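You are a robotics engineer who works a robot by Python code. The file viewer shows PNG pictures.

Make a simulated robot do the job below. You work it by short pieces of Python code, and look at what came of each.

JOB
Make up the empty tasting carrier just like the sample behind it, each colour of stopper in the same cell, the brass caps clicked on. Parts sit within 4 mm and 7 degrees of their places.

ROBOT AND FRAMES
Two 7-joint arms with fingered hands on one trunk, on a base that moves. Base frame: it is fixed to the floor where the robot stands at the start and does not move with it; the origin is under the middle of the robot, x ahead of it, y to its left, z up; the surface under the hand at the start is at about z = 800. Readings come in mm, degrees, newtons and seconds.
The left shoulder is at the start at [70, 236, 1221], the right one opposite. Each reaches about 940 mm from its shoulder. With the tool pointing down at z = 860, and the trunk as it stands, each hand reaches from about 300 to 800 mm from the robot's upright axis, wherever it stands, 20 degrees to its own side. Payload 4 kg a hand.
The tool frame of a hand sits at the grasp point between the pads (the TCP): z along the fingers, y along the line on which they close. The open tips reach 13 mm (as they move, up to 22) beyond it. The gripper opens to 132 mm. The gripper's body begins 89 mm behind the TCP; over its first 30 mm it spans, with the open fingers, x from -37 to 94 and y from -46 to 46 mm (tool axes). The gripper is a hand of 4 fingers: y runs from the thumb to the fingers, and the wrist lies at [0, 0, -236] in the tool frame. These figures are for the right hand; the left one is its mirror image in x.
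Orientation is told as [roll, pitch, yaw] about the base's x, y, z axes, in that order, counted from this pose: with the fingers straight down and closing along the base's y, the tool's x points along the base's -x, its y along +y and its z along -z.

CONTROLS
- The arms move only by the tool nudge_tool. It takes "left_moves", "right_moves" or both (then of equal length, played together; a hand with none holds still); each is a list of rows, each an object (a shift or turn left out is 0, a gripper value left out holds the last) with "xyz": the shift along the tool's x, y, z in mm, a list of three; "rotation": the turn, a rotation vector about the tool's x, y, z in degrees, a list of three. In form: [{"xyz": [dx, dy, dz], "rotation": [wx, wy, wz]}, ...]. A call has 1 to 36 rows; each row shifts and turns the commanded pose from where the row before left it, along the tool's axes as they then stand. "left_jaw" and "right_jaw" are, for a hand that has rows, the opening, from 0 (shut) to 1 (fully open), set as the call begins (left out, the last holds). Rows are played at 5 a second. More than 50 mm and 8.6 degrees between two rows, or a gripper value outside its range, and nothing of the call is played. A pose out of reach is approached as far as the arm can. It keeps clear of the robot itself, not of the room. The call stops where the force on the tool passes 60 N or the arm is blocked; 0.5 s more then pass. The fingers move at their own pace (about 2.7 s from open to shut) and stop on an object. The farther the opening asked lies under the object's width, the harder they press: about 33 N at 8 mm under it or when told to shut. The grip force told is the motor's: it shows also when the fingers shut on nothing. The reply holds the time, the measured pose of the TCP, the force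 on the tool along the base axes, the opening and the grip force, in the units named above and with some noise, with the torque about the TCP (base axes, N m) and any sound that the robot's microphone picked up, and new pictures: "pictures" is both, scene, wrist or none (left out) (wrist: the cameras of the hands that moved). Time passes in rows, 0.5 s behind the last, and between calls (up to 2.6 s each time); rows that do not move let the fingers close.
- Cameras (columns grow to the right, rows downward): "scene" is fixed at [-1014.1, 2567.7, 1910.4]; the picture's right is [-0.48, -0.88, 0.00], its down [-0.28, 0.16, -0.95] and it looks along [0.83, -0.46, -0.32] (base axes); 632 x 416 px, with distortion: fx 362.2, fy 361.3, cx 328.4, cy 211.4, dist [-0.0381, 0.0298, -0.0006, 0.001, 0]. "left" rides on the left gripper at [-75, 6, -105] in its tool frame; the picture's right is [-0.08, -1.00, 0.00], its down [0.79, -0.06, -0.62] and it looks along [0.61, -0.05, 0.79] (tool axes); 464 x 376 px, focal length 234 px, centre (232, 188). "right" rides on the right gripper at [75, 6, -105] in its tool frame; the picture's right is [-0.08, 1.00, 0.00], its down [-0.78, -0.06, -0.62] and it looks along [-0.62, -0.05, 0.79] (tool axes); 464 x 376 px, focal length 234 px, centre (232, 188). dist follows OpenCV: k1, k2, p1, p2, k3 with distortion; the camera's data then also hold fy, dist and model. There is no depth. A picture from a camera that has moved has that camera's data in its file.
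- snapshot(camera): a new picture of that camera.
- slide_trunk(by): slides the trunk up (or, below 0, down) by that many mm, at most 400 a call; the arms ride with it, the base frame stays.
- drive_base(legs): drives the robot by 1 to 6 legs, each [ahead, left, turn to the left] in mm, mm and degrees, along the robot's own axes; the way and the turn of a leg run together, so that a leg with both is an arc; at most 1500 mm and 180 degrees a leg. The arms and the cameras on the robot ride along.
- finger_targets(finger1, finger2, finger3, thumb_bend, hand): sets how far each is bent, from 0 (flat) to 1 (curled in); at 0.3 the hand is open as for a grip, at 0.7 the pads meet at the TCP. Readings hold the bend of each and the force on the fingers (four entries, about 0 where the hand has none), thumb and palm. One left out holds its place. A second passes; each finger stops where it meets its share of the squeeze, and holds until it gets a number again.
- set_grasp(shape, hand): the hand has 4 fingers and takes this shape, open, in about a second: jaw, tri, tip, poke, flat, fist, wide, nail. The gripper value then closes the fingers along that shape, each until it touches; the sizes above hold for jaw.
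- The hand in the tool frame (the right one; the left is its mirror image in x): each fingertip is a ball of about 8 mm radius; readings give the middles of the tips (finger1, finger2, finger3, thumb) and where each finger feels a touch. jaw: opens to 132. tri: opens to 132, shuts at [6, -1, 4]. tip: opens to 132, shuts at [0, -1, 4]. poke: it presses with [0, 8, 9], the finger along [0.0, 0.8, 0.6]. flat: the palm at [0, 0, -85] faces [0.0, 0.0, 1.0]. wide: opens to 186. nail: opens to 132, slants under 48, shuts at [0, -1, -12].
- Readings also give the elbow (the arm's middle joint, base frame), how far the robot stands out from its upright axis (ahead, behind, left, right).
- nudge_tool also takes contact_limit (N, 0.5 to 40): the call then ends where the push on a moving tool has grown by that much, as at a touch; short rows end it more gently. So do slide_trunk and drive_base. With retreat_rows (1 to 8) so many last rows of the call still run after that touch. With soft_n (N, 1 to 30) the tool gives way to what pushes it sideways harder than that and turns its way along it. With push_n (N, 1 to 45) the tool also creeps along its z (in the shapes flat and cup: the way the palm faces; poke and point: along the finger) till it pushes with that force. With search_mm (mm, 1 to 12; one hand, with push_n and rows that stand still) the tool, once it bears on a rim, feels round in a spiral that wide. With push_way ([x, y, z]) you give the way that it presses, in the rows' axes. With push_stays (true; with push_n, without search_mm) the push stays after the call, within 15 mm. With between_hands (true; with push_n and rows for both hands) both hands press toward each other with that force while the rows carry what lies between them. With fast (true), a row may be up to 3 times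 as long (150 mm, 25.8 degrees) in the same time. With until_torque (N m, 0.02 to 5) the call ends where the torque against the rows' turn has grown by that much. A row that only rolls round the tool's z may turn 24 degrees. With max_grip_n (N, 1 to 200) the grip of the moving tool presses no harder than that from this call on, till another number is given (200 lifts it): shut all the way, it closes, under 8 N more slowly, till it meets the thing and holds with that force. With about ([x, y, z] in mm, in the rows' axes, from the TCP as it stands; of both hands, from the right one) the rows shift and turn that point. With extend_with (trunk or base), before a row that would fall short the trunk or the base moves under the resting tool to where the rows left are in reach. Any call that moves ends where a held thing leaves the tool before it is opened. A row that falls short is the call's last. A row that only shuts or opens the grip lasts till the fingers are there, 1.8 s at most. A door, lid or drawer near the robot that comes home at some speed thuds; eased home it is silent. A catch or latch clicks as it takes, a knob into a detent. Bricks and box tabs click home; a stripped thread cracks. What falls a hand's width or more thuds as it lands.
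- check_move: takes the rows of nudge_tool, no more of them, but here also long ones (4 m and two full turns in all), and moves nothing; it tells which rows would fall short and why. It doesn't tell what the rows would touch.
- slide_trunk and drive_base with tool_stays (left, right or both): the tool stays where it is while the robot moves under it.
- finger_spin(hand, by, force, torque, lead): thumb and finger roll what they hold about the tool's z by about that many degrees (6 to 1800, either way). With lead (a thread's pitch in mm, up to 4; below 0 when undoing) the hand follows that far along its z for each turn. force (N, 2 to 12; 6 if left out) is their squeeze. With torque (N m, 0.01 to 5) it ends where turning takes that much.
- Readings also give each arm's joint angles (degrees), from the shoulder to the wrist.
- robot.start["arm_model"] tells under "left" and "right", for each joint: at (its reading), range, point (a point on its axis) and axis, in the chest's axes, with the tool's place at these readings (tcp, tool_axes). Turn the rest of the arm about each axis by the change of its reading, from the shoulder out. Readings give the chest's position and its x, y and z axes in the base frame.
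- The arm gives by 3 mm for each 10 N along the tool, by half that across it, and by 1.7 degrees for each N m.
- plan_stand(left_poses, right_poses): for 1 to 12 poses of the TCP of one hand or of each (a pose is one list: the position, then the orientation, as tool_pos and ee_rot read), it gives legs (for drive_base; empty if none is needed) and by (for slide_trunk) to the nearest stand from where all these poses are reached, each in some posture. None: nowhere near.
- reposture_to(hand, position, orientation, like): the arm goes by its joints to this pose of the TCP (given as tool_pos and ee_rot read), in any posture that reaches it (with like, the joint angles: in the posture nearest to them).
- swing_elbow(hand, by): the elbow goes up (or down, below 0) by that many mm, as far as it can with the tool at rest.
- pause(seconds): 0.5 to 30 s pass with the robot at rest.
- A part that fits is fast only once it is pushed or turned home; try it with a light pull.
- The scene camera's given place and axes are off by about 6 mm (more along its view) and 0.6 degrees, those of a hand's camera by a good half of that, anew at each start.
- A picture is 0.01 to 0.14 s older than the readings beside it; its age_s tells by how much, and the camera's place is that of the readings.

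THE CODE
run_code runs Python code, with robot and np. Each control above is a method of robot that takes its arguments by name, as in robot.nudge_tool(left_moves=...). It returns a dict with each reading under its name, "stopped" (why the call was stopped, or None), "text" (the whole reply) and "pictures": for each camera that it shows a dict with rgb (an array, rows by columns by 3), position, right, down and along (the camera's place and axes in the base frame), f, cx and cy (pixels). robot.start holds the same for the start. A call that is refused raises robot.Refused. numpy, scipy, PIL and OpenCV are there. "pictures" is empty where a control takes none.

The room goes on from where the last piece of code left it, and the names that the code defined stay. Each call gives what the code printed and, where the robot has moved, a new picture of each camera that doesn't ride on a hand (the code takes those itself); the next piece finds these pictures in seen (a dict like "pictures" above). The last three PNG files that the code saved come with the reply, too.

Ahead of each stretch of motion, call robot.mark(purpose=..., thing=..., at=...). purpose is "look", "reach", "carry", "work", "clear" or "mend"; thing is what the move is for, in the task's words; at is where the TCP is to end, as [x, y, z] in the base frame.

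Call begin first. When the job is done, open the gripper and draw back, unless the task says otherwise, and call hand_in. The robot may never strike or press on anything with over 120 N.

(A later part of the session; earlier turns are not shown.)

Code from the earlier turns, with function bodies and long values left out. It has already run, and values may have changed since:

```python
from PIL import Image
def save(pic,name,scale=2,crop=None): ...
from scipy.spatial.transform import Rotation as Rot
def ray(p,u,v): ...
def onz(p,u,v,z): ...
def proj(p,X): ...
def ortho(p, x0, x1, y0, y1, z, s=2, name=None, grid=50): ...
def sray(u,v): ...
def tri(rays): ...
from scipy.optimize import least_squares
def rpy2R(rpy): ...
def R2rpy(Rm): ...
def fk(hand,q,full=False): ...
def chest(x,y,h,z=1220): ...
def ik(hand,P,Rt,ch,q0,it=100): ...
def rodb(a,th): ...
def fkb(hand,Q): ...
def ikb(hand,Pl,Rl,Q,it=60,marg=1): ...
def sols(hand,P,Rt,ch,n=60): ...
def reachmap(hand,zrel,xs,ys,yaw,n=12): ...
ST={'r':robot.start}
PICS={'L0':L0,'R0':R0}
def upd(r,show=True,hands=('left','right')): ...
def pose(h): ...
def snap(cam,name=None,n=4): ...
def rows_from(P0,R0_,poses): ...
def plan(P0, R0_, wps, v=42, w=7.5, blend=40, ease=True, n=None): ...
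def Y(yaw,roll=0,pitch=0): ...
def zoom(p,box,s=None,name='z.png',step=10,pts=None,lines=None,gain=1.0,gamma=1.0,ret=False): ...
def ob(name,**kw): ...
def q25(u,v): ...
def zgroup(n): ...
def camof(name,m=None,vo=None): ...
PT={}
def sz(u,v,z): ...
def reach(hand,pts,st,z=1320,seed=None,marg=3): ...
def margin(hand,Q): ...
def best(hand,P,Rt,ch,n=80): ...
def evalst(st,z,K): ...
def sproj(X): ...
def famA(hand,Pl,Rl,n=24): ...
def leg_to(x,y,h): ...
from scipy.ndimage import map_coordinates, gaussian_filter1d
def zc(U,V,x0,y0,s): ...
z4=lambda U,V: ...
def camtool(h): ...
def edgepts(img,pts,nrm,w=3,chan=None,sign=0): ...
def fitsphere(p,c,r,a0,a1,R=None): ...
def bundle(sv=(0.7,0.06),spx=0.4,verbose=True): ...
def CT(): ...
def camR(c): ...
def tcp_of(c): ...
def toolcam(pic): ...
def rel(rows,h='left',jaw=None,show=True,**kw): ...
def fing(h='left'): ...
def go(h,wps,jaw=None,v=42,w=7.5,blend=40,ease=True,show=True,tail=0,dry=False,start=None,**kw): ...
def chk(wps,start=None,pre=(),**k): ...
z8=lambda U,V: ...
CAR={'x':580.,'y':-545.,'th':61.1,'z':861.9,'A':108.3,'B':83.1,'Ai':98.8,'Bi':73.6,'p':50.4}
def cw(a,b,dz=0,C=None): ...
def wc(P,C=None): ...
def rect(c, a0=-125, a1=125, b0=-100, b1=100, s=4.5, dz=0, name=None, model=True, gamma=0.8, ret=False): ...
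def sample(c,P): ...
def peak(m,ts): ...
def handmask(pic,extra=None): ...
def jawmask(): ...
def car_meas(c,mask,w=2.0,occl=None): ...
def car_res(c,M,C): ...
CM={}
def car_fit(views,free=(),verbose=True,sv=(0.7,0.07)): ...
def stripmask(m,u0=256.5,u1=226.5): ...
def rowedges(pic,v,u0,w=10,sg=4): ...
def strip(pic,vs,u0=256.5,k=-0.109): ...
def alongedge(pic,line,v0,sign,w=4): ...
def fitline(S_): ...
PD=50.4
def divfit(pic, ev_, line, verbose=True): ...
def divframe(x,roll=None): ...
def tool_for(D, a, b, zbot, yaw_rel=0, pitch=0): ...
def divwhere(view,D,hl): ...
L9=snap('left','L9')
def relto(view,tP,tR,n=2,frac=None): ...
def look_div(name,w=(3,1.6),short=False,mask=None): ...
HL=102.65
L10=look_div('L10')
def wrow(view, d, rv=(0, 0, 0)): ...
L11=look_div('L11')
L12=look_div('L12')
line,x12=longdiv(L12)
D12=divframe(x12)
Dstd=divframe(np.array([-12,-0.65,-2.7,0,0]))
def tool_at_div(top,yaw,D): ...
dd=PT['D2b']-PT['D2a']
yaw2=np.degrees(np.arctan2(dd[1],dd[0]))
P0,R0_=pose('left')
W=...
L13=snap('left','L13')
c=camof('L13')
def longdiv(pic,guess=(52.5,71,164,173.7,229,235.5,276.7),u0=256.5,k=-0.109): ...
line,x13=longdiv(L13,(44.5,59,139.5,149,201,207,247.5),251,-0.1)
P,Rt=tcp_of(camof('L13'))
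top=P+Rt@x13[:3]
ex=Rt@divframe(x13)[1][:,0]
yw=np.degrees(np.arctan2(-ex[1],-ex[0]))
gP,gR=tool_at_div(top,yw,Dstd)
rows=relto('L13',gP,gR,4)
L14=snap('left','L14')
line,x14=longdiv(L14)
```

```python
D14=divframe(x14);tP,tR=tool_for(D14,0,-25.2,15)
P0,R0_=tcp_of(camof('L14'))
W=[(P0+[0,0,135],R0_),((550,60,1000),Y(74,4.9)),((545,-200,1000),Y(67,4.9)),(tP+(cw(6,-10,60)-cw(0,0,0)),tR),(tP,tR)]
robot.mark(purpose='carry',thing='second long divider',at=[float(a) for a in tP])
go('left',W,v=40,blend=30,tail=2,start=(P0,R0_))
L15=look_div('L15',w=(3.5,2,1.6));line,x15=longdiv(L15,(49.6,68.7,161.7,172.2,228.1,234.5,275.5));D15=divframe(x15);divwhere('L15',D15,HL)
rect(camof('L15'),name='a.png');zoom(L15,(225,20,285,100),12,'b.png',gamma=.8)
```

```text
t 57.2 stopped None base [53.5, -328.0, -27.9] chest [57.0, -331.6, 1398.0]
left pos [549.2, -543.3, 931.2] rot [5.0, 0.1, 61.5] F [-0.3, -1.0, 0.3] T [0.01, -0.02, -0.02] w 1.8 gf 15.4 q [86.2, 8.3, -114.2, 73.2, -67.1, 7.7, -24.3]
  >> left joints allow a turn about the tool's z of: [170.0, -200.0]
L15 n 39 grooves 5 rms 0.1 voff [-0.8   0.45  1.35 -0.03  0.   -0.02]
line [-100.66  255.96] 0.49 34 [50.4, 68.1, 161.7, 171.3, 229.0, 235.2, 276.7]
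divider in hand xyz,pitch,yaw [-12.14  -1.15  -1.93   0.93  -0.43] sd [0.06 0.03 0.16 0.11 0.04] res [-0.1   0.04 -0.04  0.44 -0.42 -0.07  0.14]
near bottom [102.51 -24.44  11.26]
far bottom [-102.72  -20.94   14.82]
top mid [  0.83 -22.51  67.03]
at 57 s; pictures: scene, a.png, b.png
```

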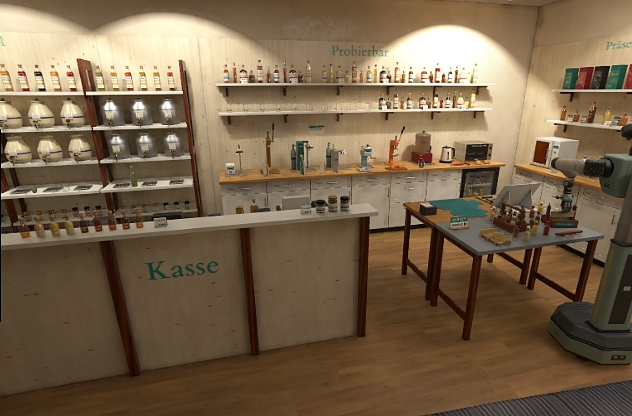

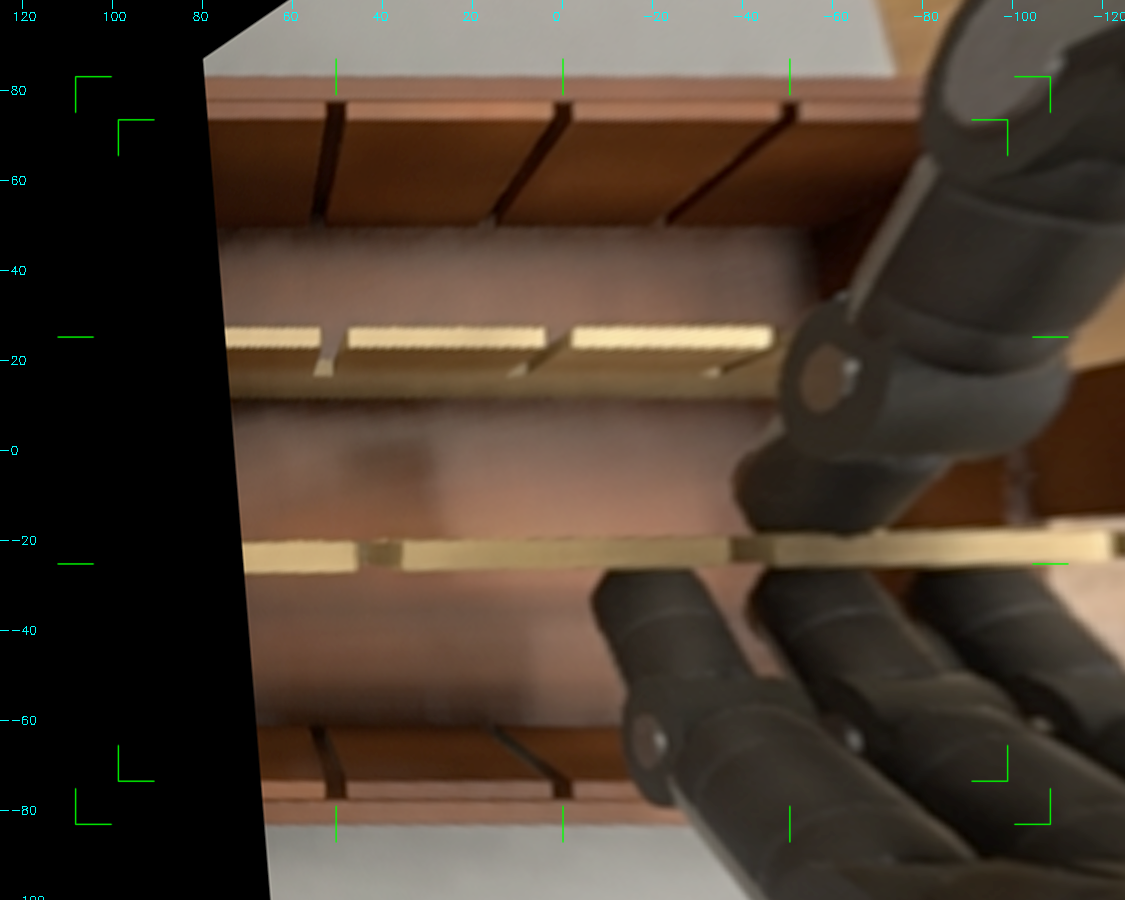

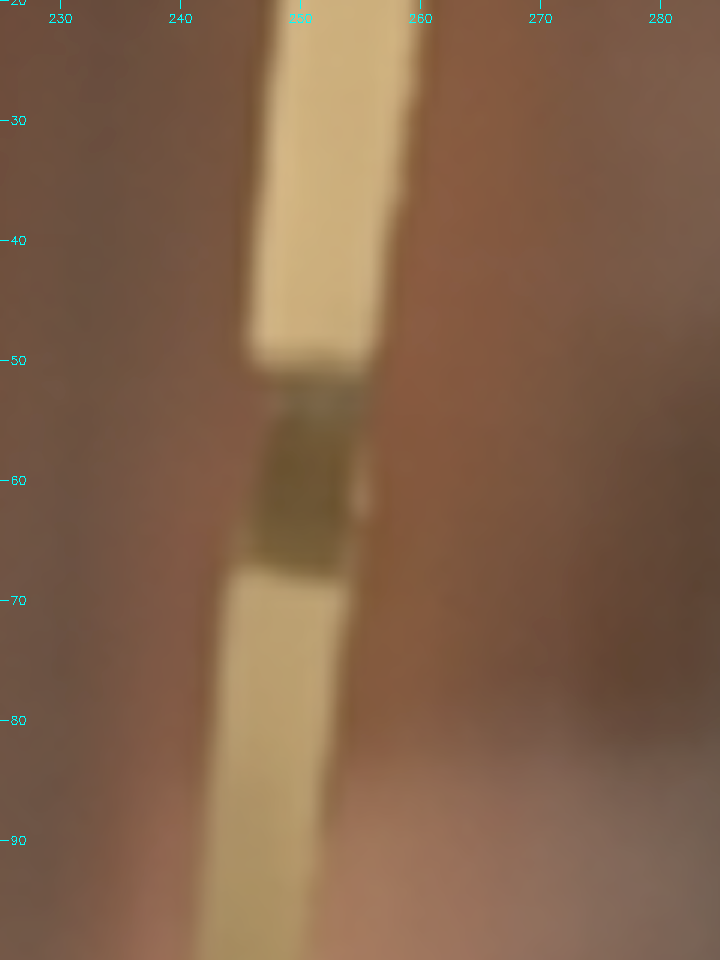

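```python
a=zoom(L15,(225,0,275,140),8,ret=True,gamma=0.9);b=zoom(L15,(210,145,260,285),8,ret=True,gamma=1.2);c_=zoom(L10,(210,145,260,285),8,ret=True,gamma=1.2)
Image.fromarray(np.hstack([a,b,c_])).save('a.png')
tc=toolcam(L15)
for nm,pic in(('L10',L10),('L14',L14),('L15',L15)):
    S_=strip(pic,[6,16,26,36,46,76,86,96,106,116,126,140,150,200,210,220,225,240,250,260,270])
    print(nm);print(np.array([[onz(tc,a,v,-2.6)[0],onz(tc,a,v,-2.6)[1],onz(tc,b,v,-2.6)[1]] for v,a,b in S_]).T)
```

```text
L10
[[-79.24 -76.42 -73.47 -70.39 -67.17 -56.57 -52.68 -48.6  -44.3  -39.77 -35.01  10.77  18.82  27.47  32.05  46.89  57.83  69.74  82.74]
 [  1.29   1.28   1.31   1.32   1.32   1.34   1.34   1.31   1.36   1.33   1.03   1.65   1.59   1.46   1.48   1.38   1.43   1.45   1.42]
 [ -2.78  -2.8   -2.82  -2.85  -2.76  -2.81  -2.75  -2.62  -2.66  -2.72  -2.38  -2.8   -2.8   -2.68  -2.66  -2.52  -2.42  -2.46  -2.51]]
L14
[[-79.27 -76.45 -73.5  -70.42 -67.2  -56.6  -52.71 -48.63 -44.33 -39.8  -35.02 -27.84 -22.37  10.77  18.82  27.46  32.05  46.89  57.84  69.74  82.75]
 [  0.92   0.89   0.89   0.83   0.89   0.91   0.95   0.94   0.97   0.95   0.97   1.23   1.19   1.59   1.54   1.29   1.43   1.45   1.53   1.58   1.65]
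 [ -3.41  -3.3   -3.29  -3.29  -3.14  -3.13  -3.08  -3.09  -3.09  -3.09  -2.92  -2.85  -2.82  -2.69  -2.56  -2.54  -2.42  -2.43  -2.35  -2.4   -2.44]]
L15
[[-79.23 -76.4  -73.45 -70.37 -67.16 -56.57 -52.69 -48.61  10.74  18.78  27.41  32.01  46.84  57.78  69.68  82.68]
 [  1.52   1.48   1.53   1.47   1.38   1.33   1.29   1.2    1.3    1.06   0.66   0.91   0.69   0.68   0.67   0.65]
 [ -2.48  -2.52  -2.77  -2.77  -2.58  -2.53  -2.51  -2.62  -3.35  -3.37  -3.36  -4.68  -4.98  -5.21  -3.19  -3.41]]
at 57 s; pictures: a.png
```

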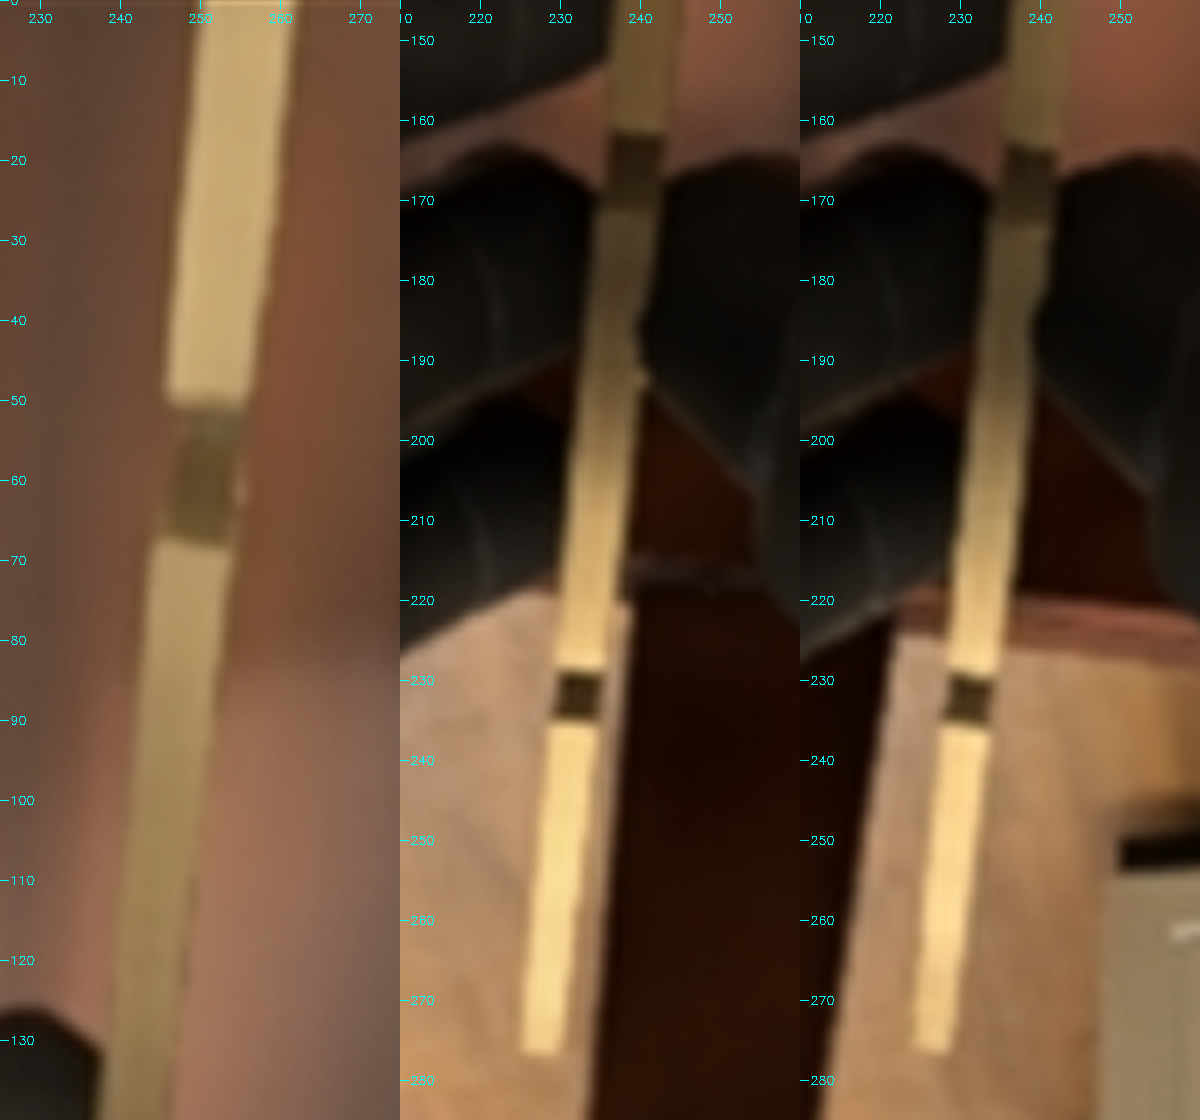

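```python
def strip2(pic,vs,line,tc,z):
    # edges of the top face, each searched close to where it is expected
    g=pic['rgb'].astype(float);out=[]
    for v in vs:
        uc=np.polyval(line,v);P=onz(tc,uc,v,z);hw=abs(proj(tc,P+[0,2,0])[0]-proj(tc,P-[0,2,0])[0])/2;e=[]
        for s in(-1,1):
            us=uc+s*hw+np.arange(-1.6,1.61,.1)
            pr=np.mean([map_coordinates(g[...,1],[np.full_like(us,v+o),us+o*line[0]],order=3,mode='nearest') for o in(-1,0,1)],0)
            a,st=peak(-s*gaussian_filter1d(pr,3,order=1,mode='nearest')*10,us);e.append(a if a is not None and st>6 else np.nan)
        out.append((v,e[0],e[1],hw))
    return np.array(out)
def refline(pic,vs,line,z=-2.6):
    tc=toolcam(pic)
    for it in range(2):
        S_=strip2(pic,vs,line,tc,z);ok=abs(S_[:,2]-S_[:,1]-2*S_[:,3])<0.55
        line,sd,n=fitline(S_[ok,:3])
    return line,sd,n
def longdiv2(pic,guess,line0=(-0.107,256.3),z=-2.6):
    g=guess;vs=list(range(4,int(g[0])-3,3))+list(range(int(g[1])+5,128,3))+list(range(198,int(g[4])-3,3))+list(range(int(g[5])+4,int(g[6])-3,3))
    line,sd,n=refline(pic,vs,np.array(line0),z)
    e=[alongedge(pic,line,a,s)[0] for a,s in zip(g,(-1,1,-1,1,-1,1,-1))];tc=toolcam(pic)
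    mid=lambda a,b:proj(tc,(onz(tc,np.polyval(line,a),a,z)+onz(tc,np.polyval(line,b),b,z))/2)[1]
    ev_=[(mid(e[0],e[1]),-PD),(mid(e[2],e[3]),0),(mid(e[4],e[5]),PD),(e[6],HL+0.15)]
    print('line',line*[1000,1],round(sd,2),n,np.round(e,1))
    return line,divfit(pic,ev_,line),e
def slotfloor(pic,line,e):
    g=pic['rgb'].astype(float);out=[]
    for v in np.arange(e[0]+2.5,e[0]+9,1.5):
        us=np.arange(-8,8.01,.1);f=lambda k:map_coordinates(g[...,k],[np.full_like(us,v),us+np.polyval(line,v)],order=3)
        pr=(f(1)-f(2))-0.6*(f(0)-f(1));d=gaussian_filter1d(pr,5,order=1,mode='nearest')*10
        out.append((peak(d,us)[0],peak(-d,us)[0]))
    return np.array(out,float).T
for nm,pic,g in(('L9',L9,(52.5,71,164,173.7,229,235.5,276.7)),('L10',L10,(52.5,71,164,173.7,229,235.5,276.7)),('L11',L11,(52.5,71,164,173.7,229,235.5,276.7)),('L15',L15,(50.4,68.1,161.7,171.3,229,235.2,276.7))):
    line,x,e=longdiv2(pic,g);print(nm,slotfloor(pic,line,e))
x15=x
```

```text
line [-110.59  256.75] 0.05 38 [ 52.7  70.9 163.5 173.4 229.5 235.5 276.5]
divider in hand xyz,pitch,yaw [-11.45  -0.63  -2.65   0.09   0.11] sd [0.09 0.04 0.22 0.13 0.05] res [-0.01  0.05 -0.06  0.02]
L9 [[-3.19 -3.12 -3.26 -3.12 -2.91]
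 [ 5.25  5.47  4.6   5.01  4.6 ]]
line [-110.54  256.76] 0.05 39 [ 52.5  71.  163.4 173.2 229.5 235.5 276.3]
divider in hand xyz,pitch,yaw [-11.48  -0.64  -2.63   0.05   0.1 ] sd [0.09 0.04 0.22 0.13 0.05] res [-0.02  0.1  -0.15  0.06]
L10 [[-3.81 -2.5  -3.09 -3.58 -3.81]
 [ 5.99  6.11  5.5   4.81  4.12]]
line [-111.46  256.99] 0.06 42 [ 52.9  71.1 163.6 173.2 229.5 235.6 276.4]
divider in hand xyz,pitch,yaw [-11.36  -0.69  -2.51   0.13   0.14] sd [0.09 0.04 0.22 0.13 0.05] res [-0.02  0.1  -0.14  0.05]
L11 [[-4.09 -3.86 -4.63 -3.81 -4.27]
 [ 5.27  5.64  4.5   4.13  5.17]]
line [-103.33  256.04] 0.1 36 [ 50.4  68.  161.6 171.3 228.9 235.1 276.7]
divider in hand xyz,pitch,yaw [-12.19  -0.95  -2.06   0.77  -0.26] sd [0.09 0.04 0.21 0.13 0.05] res [-0.06  0.26 -0.28  0.07]
L15 [[-2.3  -2.64 -3.11 -3.31 -2.8 ]
 [ 5.35  5.15  5.22  6.15  6.22]]
at 57 s; pictures: none, as the robot has not moved
```

```python
x15[3]=0.68
D15=divframe(x15,1.0);divwhere('L15',D15,HL)
tP,tR=tool_for(D15,0,-25.2,3.5)
rel(relto('L15',tP,tR,3)+[(0,0,0)],contact_limit=3)
g15=(50.4,68.1,161.7,171.3,229,235.2,276.7)
L16=look_div('L16');line,x16,e=longdiv2(L16,g15,line);print(slotfloor(L16,line,e));D16=divframe(x16,1.0);divwhere('L16',D16,HL)
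rect(camof('L16'),name='a.png')
```

```text
near bottom [102.81 -23.33  11.82]
far bottom [-102.46  -20.52   14.55]
top mid [  0.88 -22.7   67.17]
t 58.2 stopped None base [53.5, -328.0, -27.9] chest [57.1, -331.6, 1398.0]
left pos [546.7, -542.5, 921.0] rot [5.9, -0.9, 60.9] F [0.2, -0.2, -0.4] T [-0.01, 0.04, -0.01] w 1.8 gf 15.0 q [85.2, 6.6, -115.1, 70.7, -67.4, 8.5, -25.3]
  >> left joints allow a turn about the tool's z of: [160.0, -210.0]
L16 n 35 grooves 5 rms 0.11 voff [-0.32  0.03  0.12 -0.02  0.01 -0.01]
line [-103.3   256.02] 0.08 36 [ 49.   67.9 161.6 171.3 228.9 235.1 276.6]
divider in hand xyz,pitch,yaw [-12.54  -0.9   -2.53   0.59  -0.27] sd [0.08 0.04 0.21 0.13 0.04] res [-0.05  0.23 -0.26  0.08]
[[-4.25 -3.14 -3.49 -2.65 -3.04]
 [ 4.91  5.79  5.19  4.84  5.78]]
near bottom [102.87 -25.72   4.22]
far bottom [-102.42  -24.53    3.44]
top mid [  0.02 -24.97  57.83]
at 58 s; pictures: scene, a.png
```

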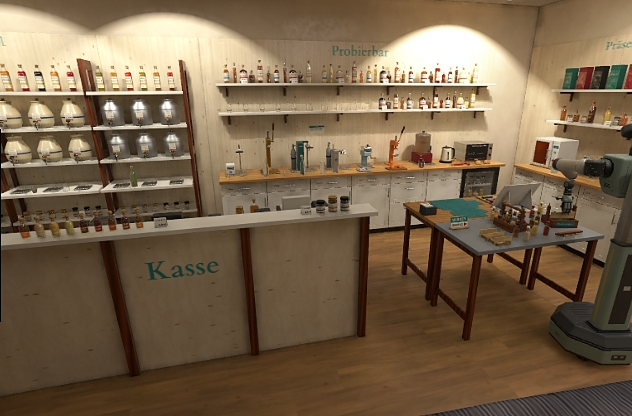

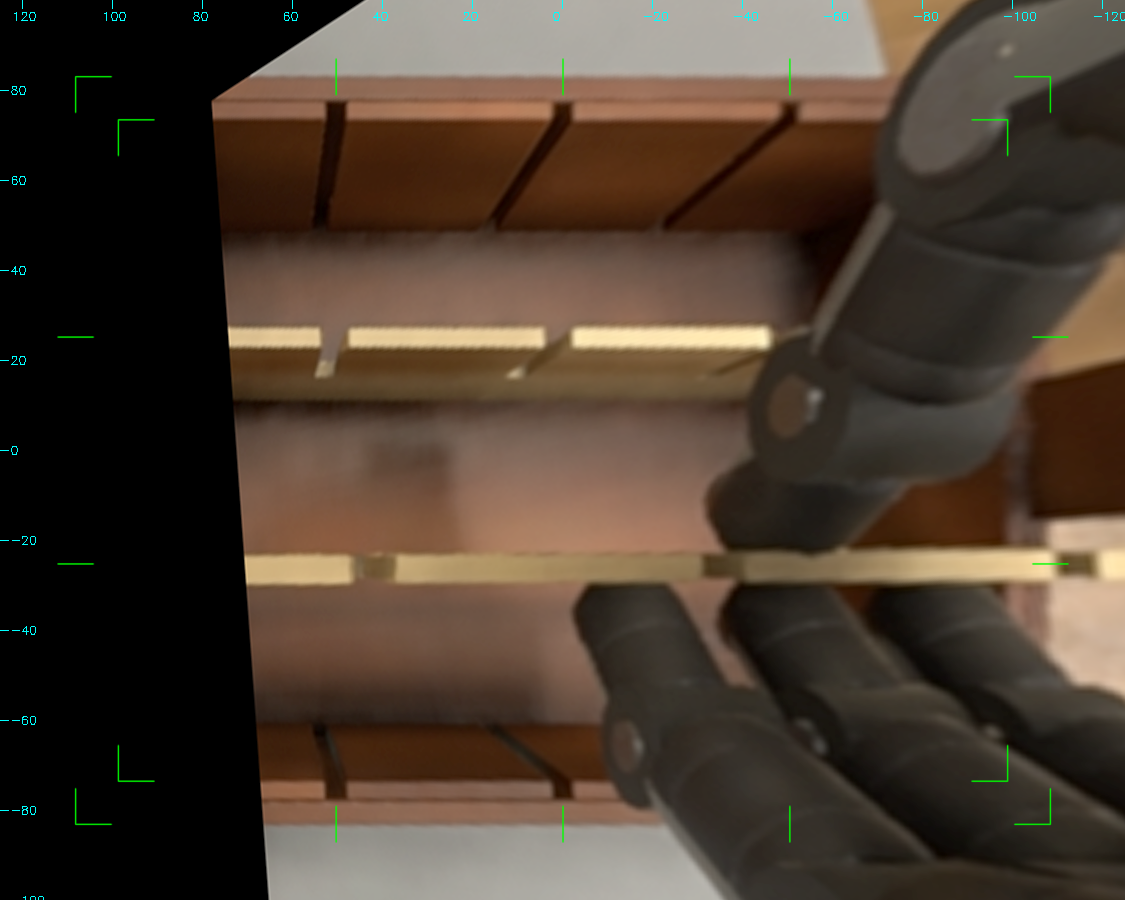

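```python
x16[3]=0.65;x16[0]=-12.35;x16[2]=-2.25;D16=divframe(x16,1.0)
tP,tR=tool_for(D16,0,-25.2,2.5)
robot.mark(purpose='work',thing='second long divider into its grooves',at=[546,-542,860])
rows=relto('L16',tP,tR,1)+[wrow('L16',(0,0,-1.0))]+[wrow('L16',(0,0,-1.5))]*6;print(np.round(rows[0],2))
rel(rows,contact_limit=2.5);fing()
L17=look_div('L17');line,x17,e=longdiv2(L17,g15,line);D17=divframe(x17,1.0);divwhere('L17',D17,HL)
rect(camof('L17'),name='a.png')
```

```text
[-0.15  0.16  1.04  0.19  0.12  0.35]
t 60.1 stopped None base [53.5, -328.0, -27.9] chest [57.0, -331.7, 1398.0]
left pos [546.3, -542.9, 909.6] rot [6.0, -1.0, 60.6] F [-0.7, -1.1, -0.6] T [0.01, 0.0, 0.02] w 1.8 gf 14.4 q [84.1, 6.1, -115.8, 69.2, -66.6, 8.4, -26.4]
  >> left joints allow a turn about the tool's z of: [160.0, -210.0]
tips [[-22.9, 6.7, 4.9], [0.0, 6.8, 5.3], [22.5, 6.0, 4.1], [-1.6, -10.2, 2.8]] ff [4.3, 3.5, 4.4, 0.0, 12.4, 0.1] bend [0.71, 0.71, 0.71, 0.69]
L17 n 36 grooves 5 rms 0.25 voff [ 0.39  0.33  0.22 -0.05  0.03 -0.03]
line [-102.12  255.81] 0.09 35 [ 49.5  68.1 161.6 171.4 228.9 235.2 276.6]
divider in hand xyz,pitch,yaw [-12.37  -0.91  -2.33   0.67  -0.32] sd [0.08 0.04 0.21 0.13 0.04] res [-0.06  0.24 -0.26  0.07]
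near bottom [103.51 -25.06  -7.12]
far bottom [-101.78  -25.34   -7.95]
top mid [  0.65 -24.95  46.47]
at 60 s; pictures: scene, a.png
```

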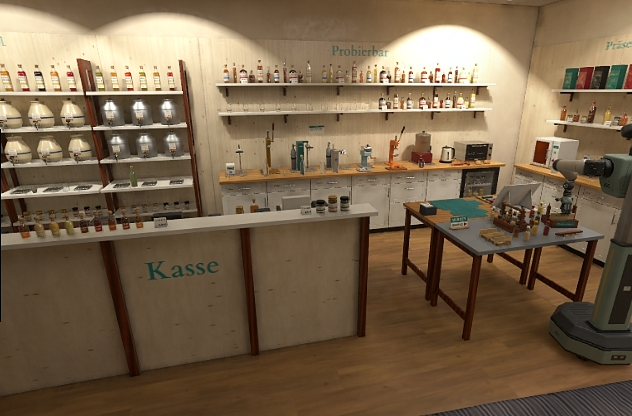

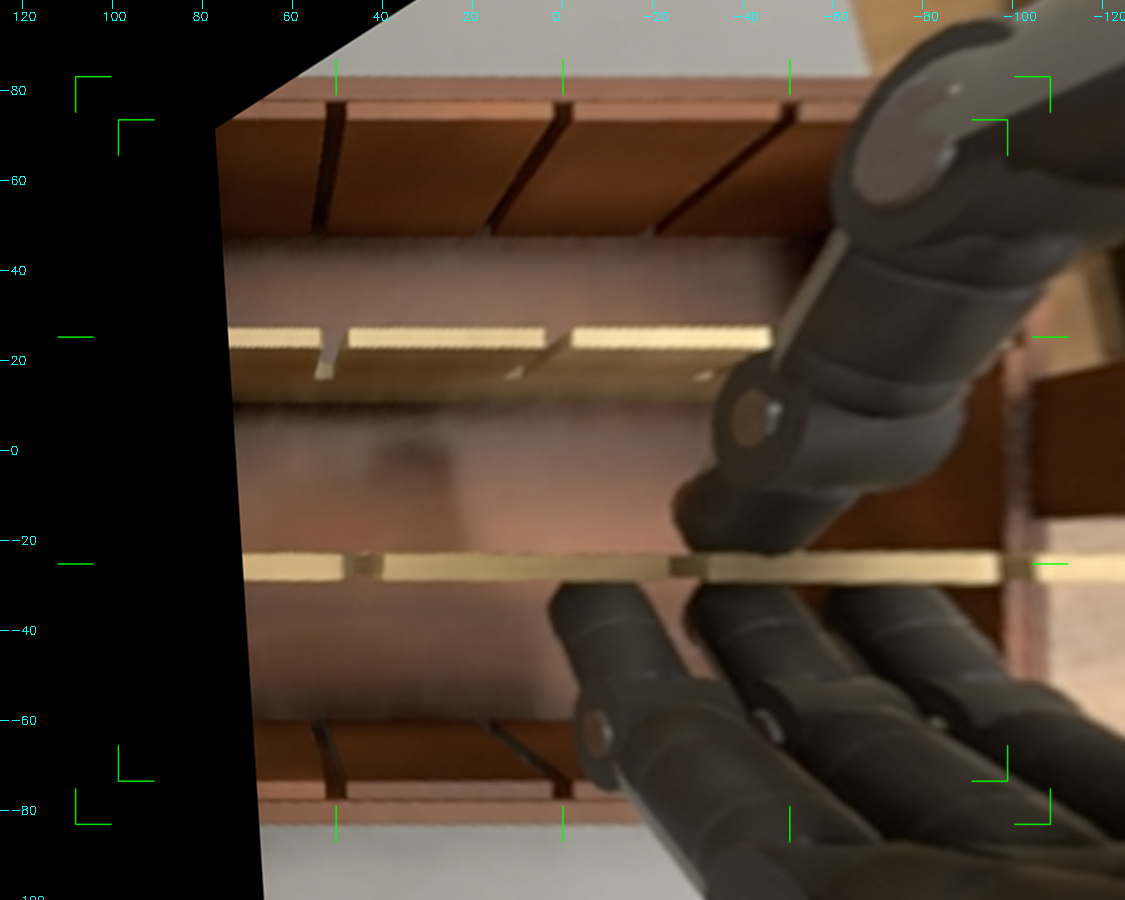

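```python
rows=[wrow('L17',(-0.3,-0.2,-5))]+[wrow('L17',(0,0,-5))]*8+[wrow('L17',(0,0,-1.5))]*5
rel(rows,contact_limit=3);fing()
L18=look_div('L18');line,x18,e=longdiv2(L18,g15,line);D18=divframe(x18,1.0);divwhere('L18',D18,HL)
save(L18,'a.png',2.5)
```

```text
t 63.4 stopped stopped in row 14 (left hand): the force on the tool changed by as much as was asked; the commanded pose now lies on the row's line, as far along as the tool got base [53.5, -327.9, -27.9] chest [57.0, -331.7, 1397.9]
left pos [545.8, -543.7, 861.4] rot [6.0, -0.9, 60.5] F [0.2, -0.4, 0.2] T [0.01, 0.03, -0.02] w 1.8 gf 14.5 q [79.0, 3.1, -118.3, 61.7, -63.0, 7.9, -29.5]
  >> left joints allow a turn about the tool's z of: [160.0, -220.0]
  >> stopped in row 14 (left hand): the force on the tool changed by as much as was asked; the commanded pose now lies on the row's line, as far along as the tool got
tips [[-22.9, 6.7, 4.9], [0.0, 6.8, 5.3], [22.9, 7.0, 5.1], [0.4, -8.5, 2.0]] ff [4.0, 5.0, 3.9, 0.0, 12.7, 0.0] bend [0.7, 0.71, 0.71, 0.69]
L18 n 33 grooves 4 rms 0.38 voff [-0.75  0.62 -0.94 -0.09 -0.07  0.01]
line [-98.29 254.5 ] 0.06 17 [ 50.4  68.1 161.6 171.7 229.  235.2 277.2]
divider in hand xyz,pitch,yaw [-12.13  -0.58  -2.07   0.97  -0.38] sd [0.09 0.04 0.21 0.13 0.04] res [-0.05  0.16 -0.09 -0.03]
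near bottom [102.02 -25.67 -56.46]
far bottom [-103.28  -25.83  -56.16]
top mid [ -0.55 -25.27  -2.31]
at 63 s; pictures: scene, a.png
```

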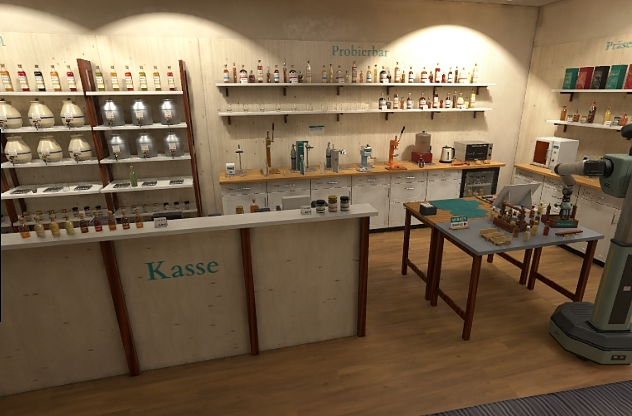

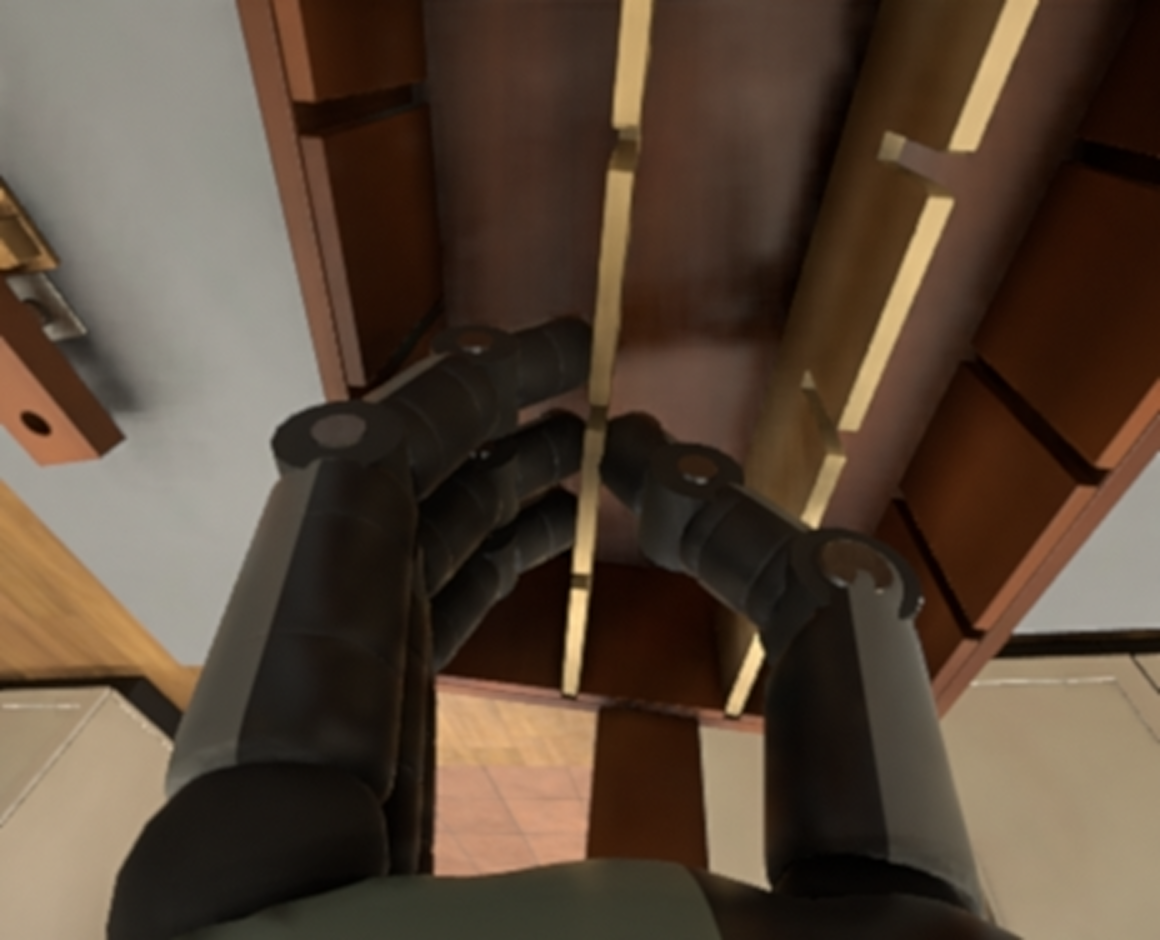

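```python
CAR['A']=CAR['B']+25.2;CAR['Ai']=CAR['Bi']+25.2;CAR['Am']=CAR['Bm']+25.2
HS=77.45
Dsh=divframe(np.array([12.9,-0.65,-2.7,0,0]))
def to_rack(nm,first):
    ctr=(PT[nm+'a']+PT[nm+'b'])/2
    gP,gR=tool_at_div(np.r_[ctr[:2],862],76.3,Dsh)
    robot.mark(purpose='reach',thing='short divider',at=[float(a) for a in gP+[0,0,25]])
    W=first+[((545,-200,985),Y(70,3)),((560 if ctr[0]<650 else 575,60,965),Y(75,3)),(gP+[0,0,65],gR),(gP+[0,0,25],gR)]
    go('left',W,v=42,blend=35,tail=1)
robot.mark(purpose='clear',thing='second long divider',at=[546,-543,990])
rel([(0,0,0)]*2,jaw=0.11,show=False)
P0,R0_=pose('left')
to_rack('D1',[(P0+[0,0,60],R0_),(P0+[-30,15,125],R0_),((520,-380,995),Y(64,4))])
L19=snap('left','L19');c=camof('L19')
zoom(L19,(0,0,464,376),2.6,'a.png',step=20,pts=proj(c,[PT[k] for k in('D1a','D1b')]))
```

```text
t 71.1 stopped None base [53.5, -327.9, -27.9] chest [56.3, -327.0, 1395.8]
left pos [541.1, 258.3, 880.2] rot [4.8, 0.2, 76.2] F [-0.4, 0.6, 0.3] T [0.0, 0.03, -0.02] w 14.1 gf 0.1 q [89.3, 99.3, -135.6, 70.0, -50.3, 13.8, -100.5]
  >> left joints allow a turn about the tool's z of: [70.0, -300.0]
at 71 s; pictures: scene, a.png
```

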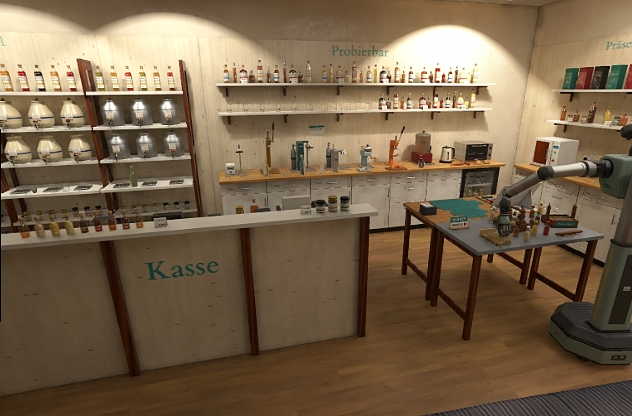

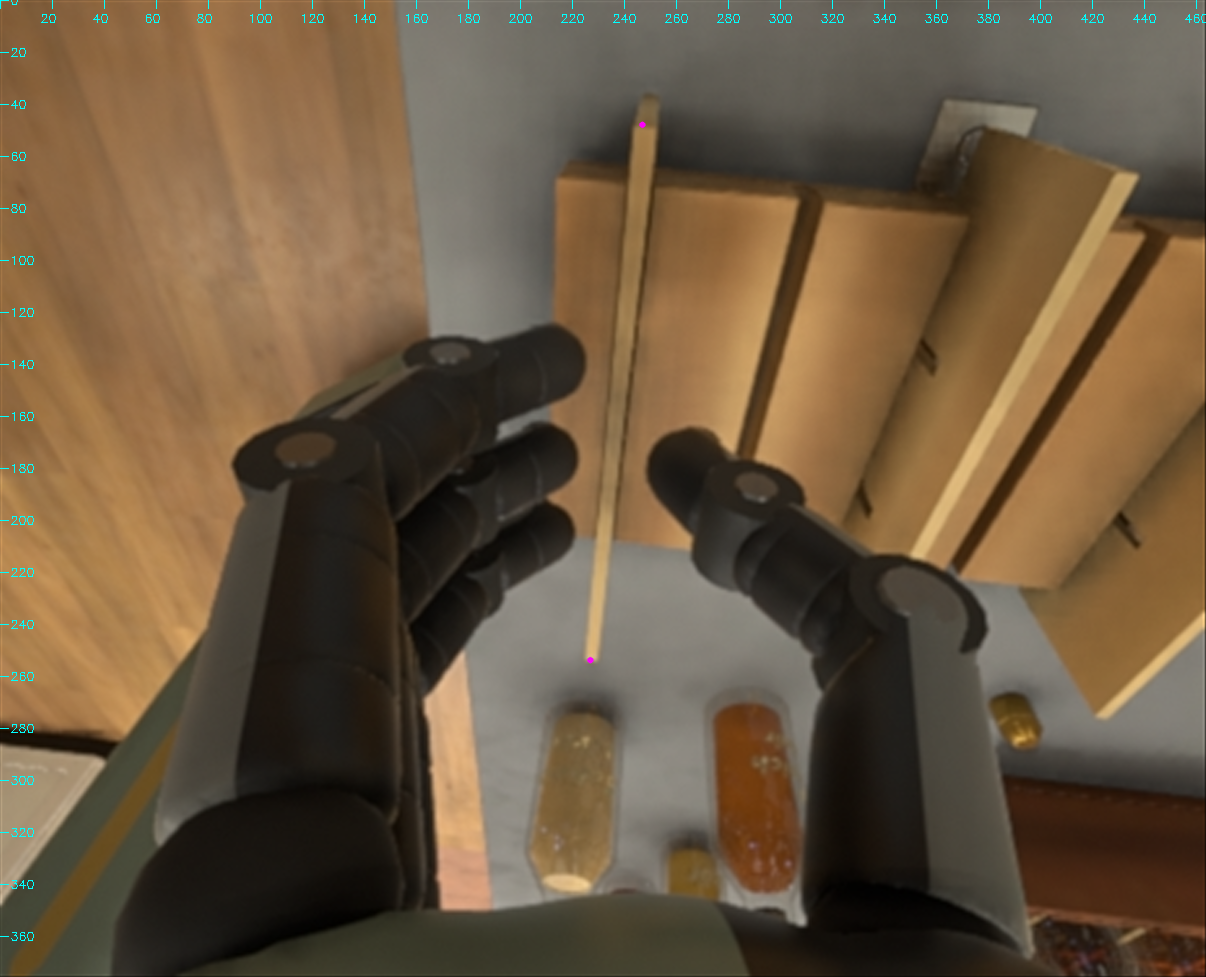

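```python
def shortdiv(pic,guess,line0,z=-2.6,pitch=0.):
    g=guess;vs=[v for v in range(int(g[0])+4,int(g[1])-3,3) if z>10 or not 128<v<197]
    line,sd,n=refline(pic,vs,np.array(line0,float),z);tc=toolcam(pic)
    e=[alongedge(pic,line,g[0],1,5),alongedge(pic,line,g[1],-1,5)];v=np.array([a[0] for a in e]);uv=np.c_[np.polyval(line,v),v];s=np.array([-HS,HS+.1])
    def res(x):
        d=Rot.from_euler('yz',[pitch,x[3]],degrees=True).apply([1,0,0]);return (proj(tc,x[:3]+s[:,None]*d)-uv).ravel()
    q=least_squares(res,[12,0,z,0]).x;x=np.r_[q[:3],pitch,q[3]]
    print('line',line*[1000,1],round(sd,2),n,v,[round(float(a[1])) for a in e],'x',x);return line,x
def rack_pitch(view):
    Rt=tcp_of(camof(view))[1];return -np.degrees(np.arctan2(-Rt[2,0],Rt[2,2]))if False else float(np.degrees(np.arctan(Rt[2,0]/Rt[2,2])))
def grip_short(view,guess,line0,name):
    line,x=shortdiv(PICS[view],guess,line0,20,rack_pitch(view))
    P,Rt=tcp_of(camof(view));top=P+Rt@x[:3];ex=Rt@divframe(x)[1][:,0];yw=np.degrees(np.arctan2(-ex[1],-ex[0]));print(top,yw,ex)
    gP,gR=tool_at_div(top,yw,Dsh);rows=relto(view,gP,gR,4);print(np.round(np.sum(rows,0),2))
    assert abs(top[2]-862)<3 and np.linalg.norm(np.sum(rows,0)[:2])<9
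    robot.mark(purpose='reach',thing='short divider',at=[float(a) for a in gP])
    rel(rows,contact_limit=4,show=False);print(ST['r']['stopped'])
    rel([(0,0,0)]*3,jaw=0,max_grip_n=15);fing()
    return snap('left',name)
L20=grip_short('L19',(48,254.5),(-0.0995,252.8),'L20')
zoom(L20,(190,20,300,290),4,'a.png');zoom(L20,(225,20,285,80),14,'b.png')
```

```text
line [-102.39  253.28] 0.08 54 [ 48.72 253.92] [17, 36] x [13.65 -1.1  18.3  -0.18  0.01]
[537.2  243.97 859.69] 76.11156342327487 [-0.24 -0.97  0.  ]
[ 0.78 -0.46 20.96 -0.03 -0.18  0.01]
None
t 74.0 stopped None base [53.5, -327.9, -27.9] chest [56.5, -327.0, 1395.8]
left pos [538.6, 256.8, 858.4] rot [4.8, 0.2, 76.2] F [1.2, -0.8, -0.4] T [-0.02, -0.01, -0.02] w 0.2 gf 14.8 q [82.1, 95.4, -137.4, 69.3, -41.7, 17.4, -94.9]
  >> left joints allow a turn about the tool's z of: [80.0, -270.0]
tips [[-22.7, 5.6, 5.0], [0.1, 7.5, 5.3], [23.5, 6.0, 4.6], [-0.1, -9.5, 3.1]] ff [5.1, 3.5, 5.1, 0.1, 13.5, 0.0] bend [0.71, 0.71, 0.71, 0.69]
at 74 s; pictures: scene, a.png, b.png
```

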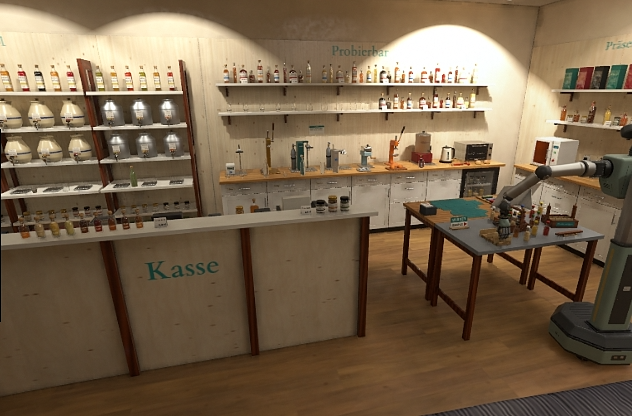

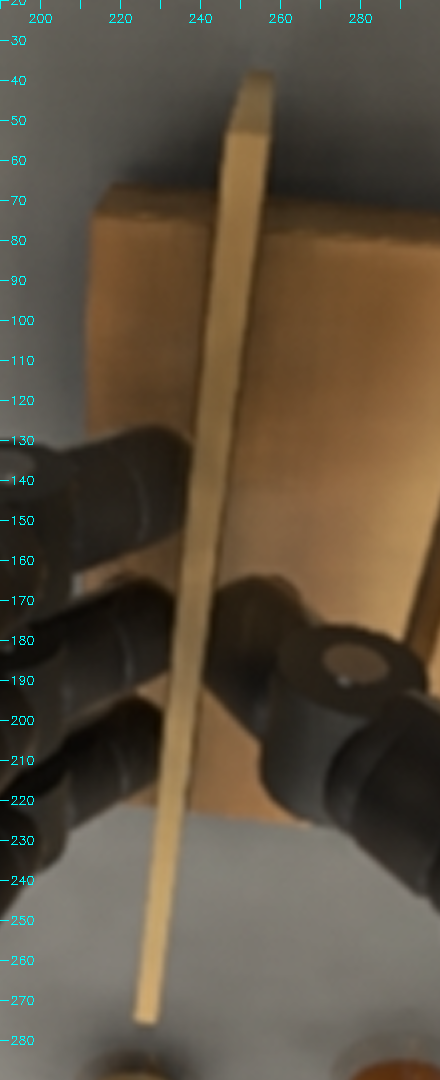

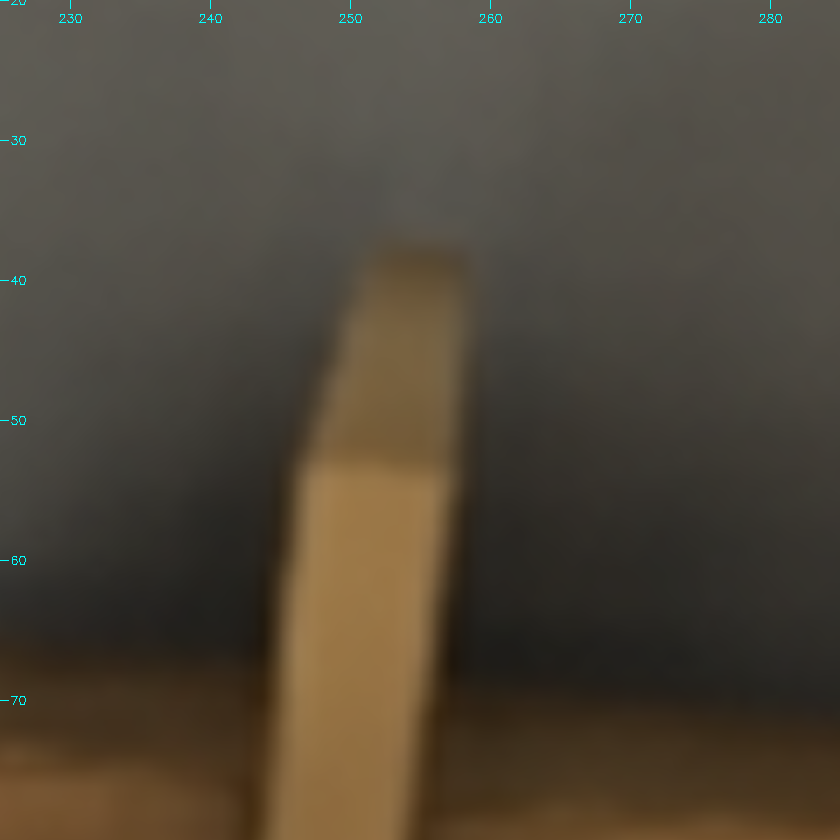

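```python
line20,x20=shortdiv(L20,(53,275.5),(-0.113,258))
D20=divframe(x20);tP,tR=tool_for(D20,50.4,0,15,-90)
P0,R0_=tcp_of(camof('L20'))
def Yr(yaw):return Y(yaw)@Dsh[1].T
W=[(P0+[0,0,135],R0_),((538,60,1000),Yr(66)),((535,-170,1003),Yr(42)),((575,-370,1068),Yr(0)),(np.r_[tP[:2],1068],Yr(-27)),(tP+[0,0,40],tR),(tP,tR)]
robot.mark(purpose='carry',thing='short divider',at=[float(a) for a in tP])
go('left',W,v=42,blend=30,tail=2,start=(P0,R0_))
L21=look_div('L21',w=(3.5,2,1.6))
rect(camof('L21'),name='a.png');zoom(L21,(225,20,285,80),14,'b.png');zoom(L21,(0,0,464,376),2.6,'c.png',step=20,pts=[m[3] for m in CM['L21']])
```

```text
line [-115.57  258.1 ] 0.07 36 [ 53.34 275.61] [15, 45] x [12.53 -0.78 -2.82  0.    0.26]
t 80.8 stopped None base [53.5, -328.0, -27.9] chest [57.1, -331.4, 1397.4]
left pos [612.5, -506.4, 929.8] rot [5.4, -0.3, -28.2] F [-0.5, 0.5, -0.3] T [0.01, 0.02, -0.02] w 0.2 gf 15.2 q [92.2, 8.8, -126.0, 74.1, -60.7, 8.9, -113.1]
  >> left joints allow a turn about the tool's z of: [70.0, -300.0]
L21 n 36 grooves 2 rms 0.23 voff [ 0.27  0.02  0.62 -0.01  0.01 -0.05]
at 81 s; pictures: scene, a.png, b.png, c.png
```

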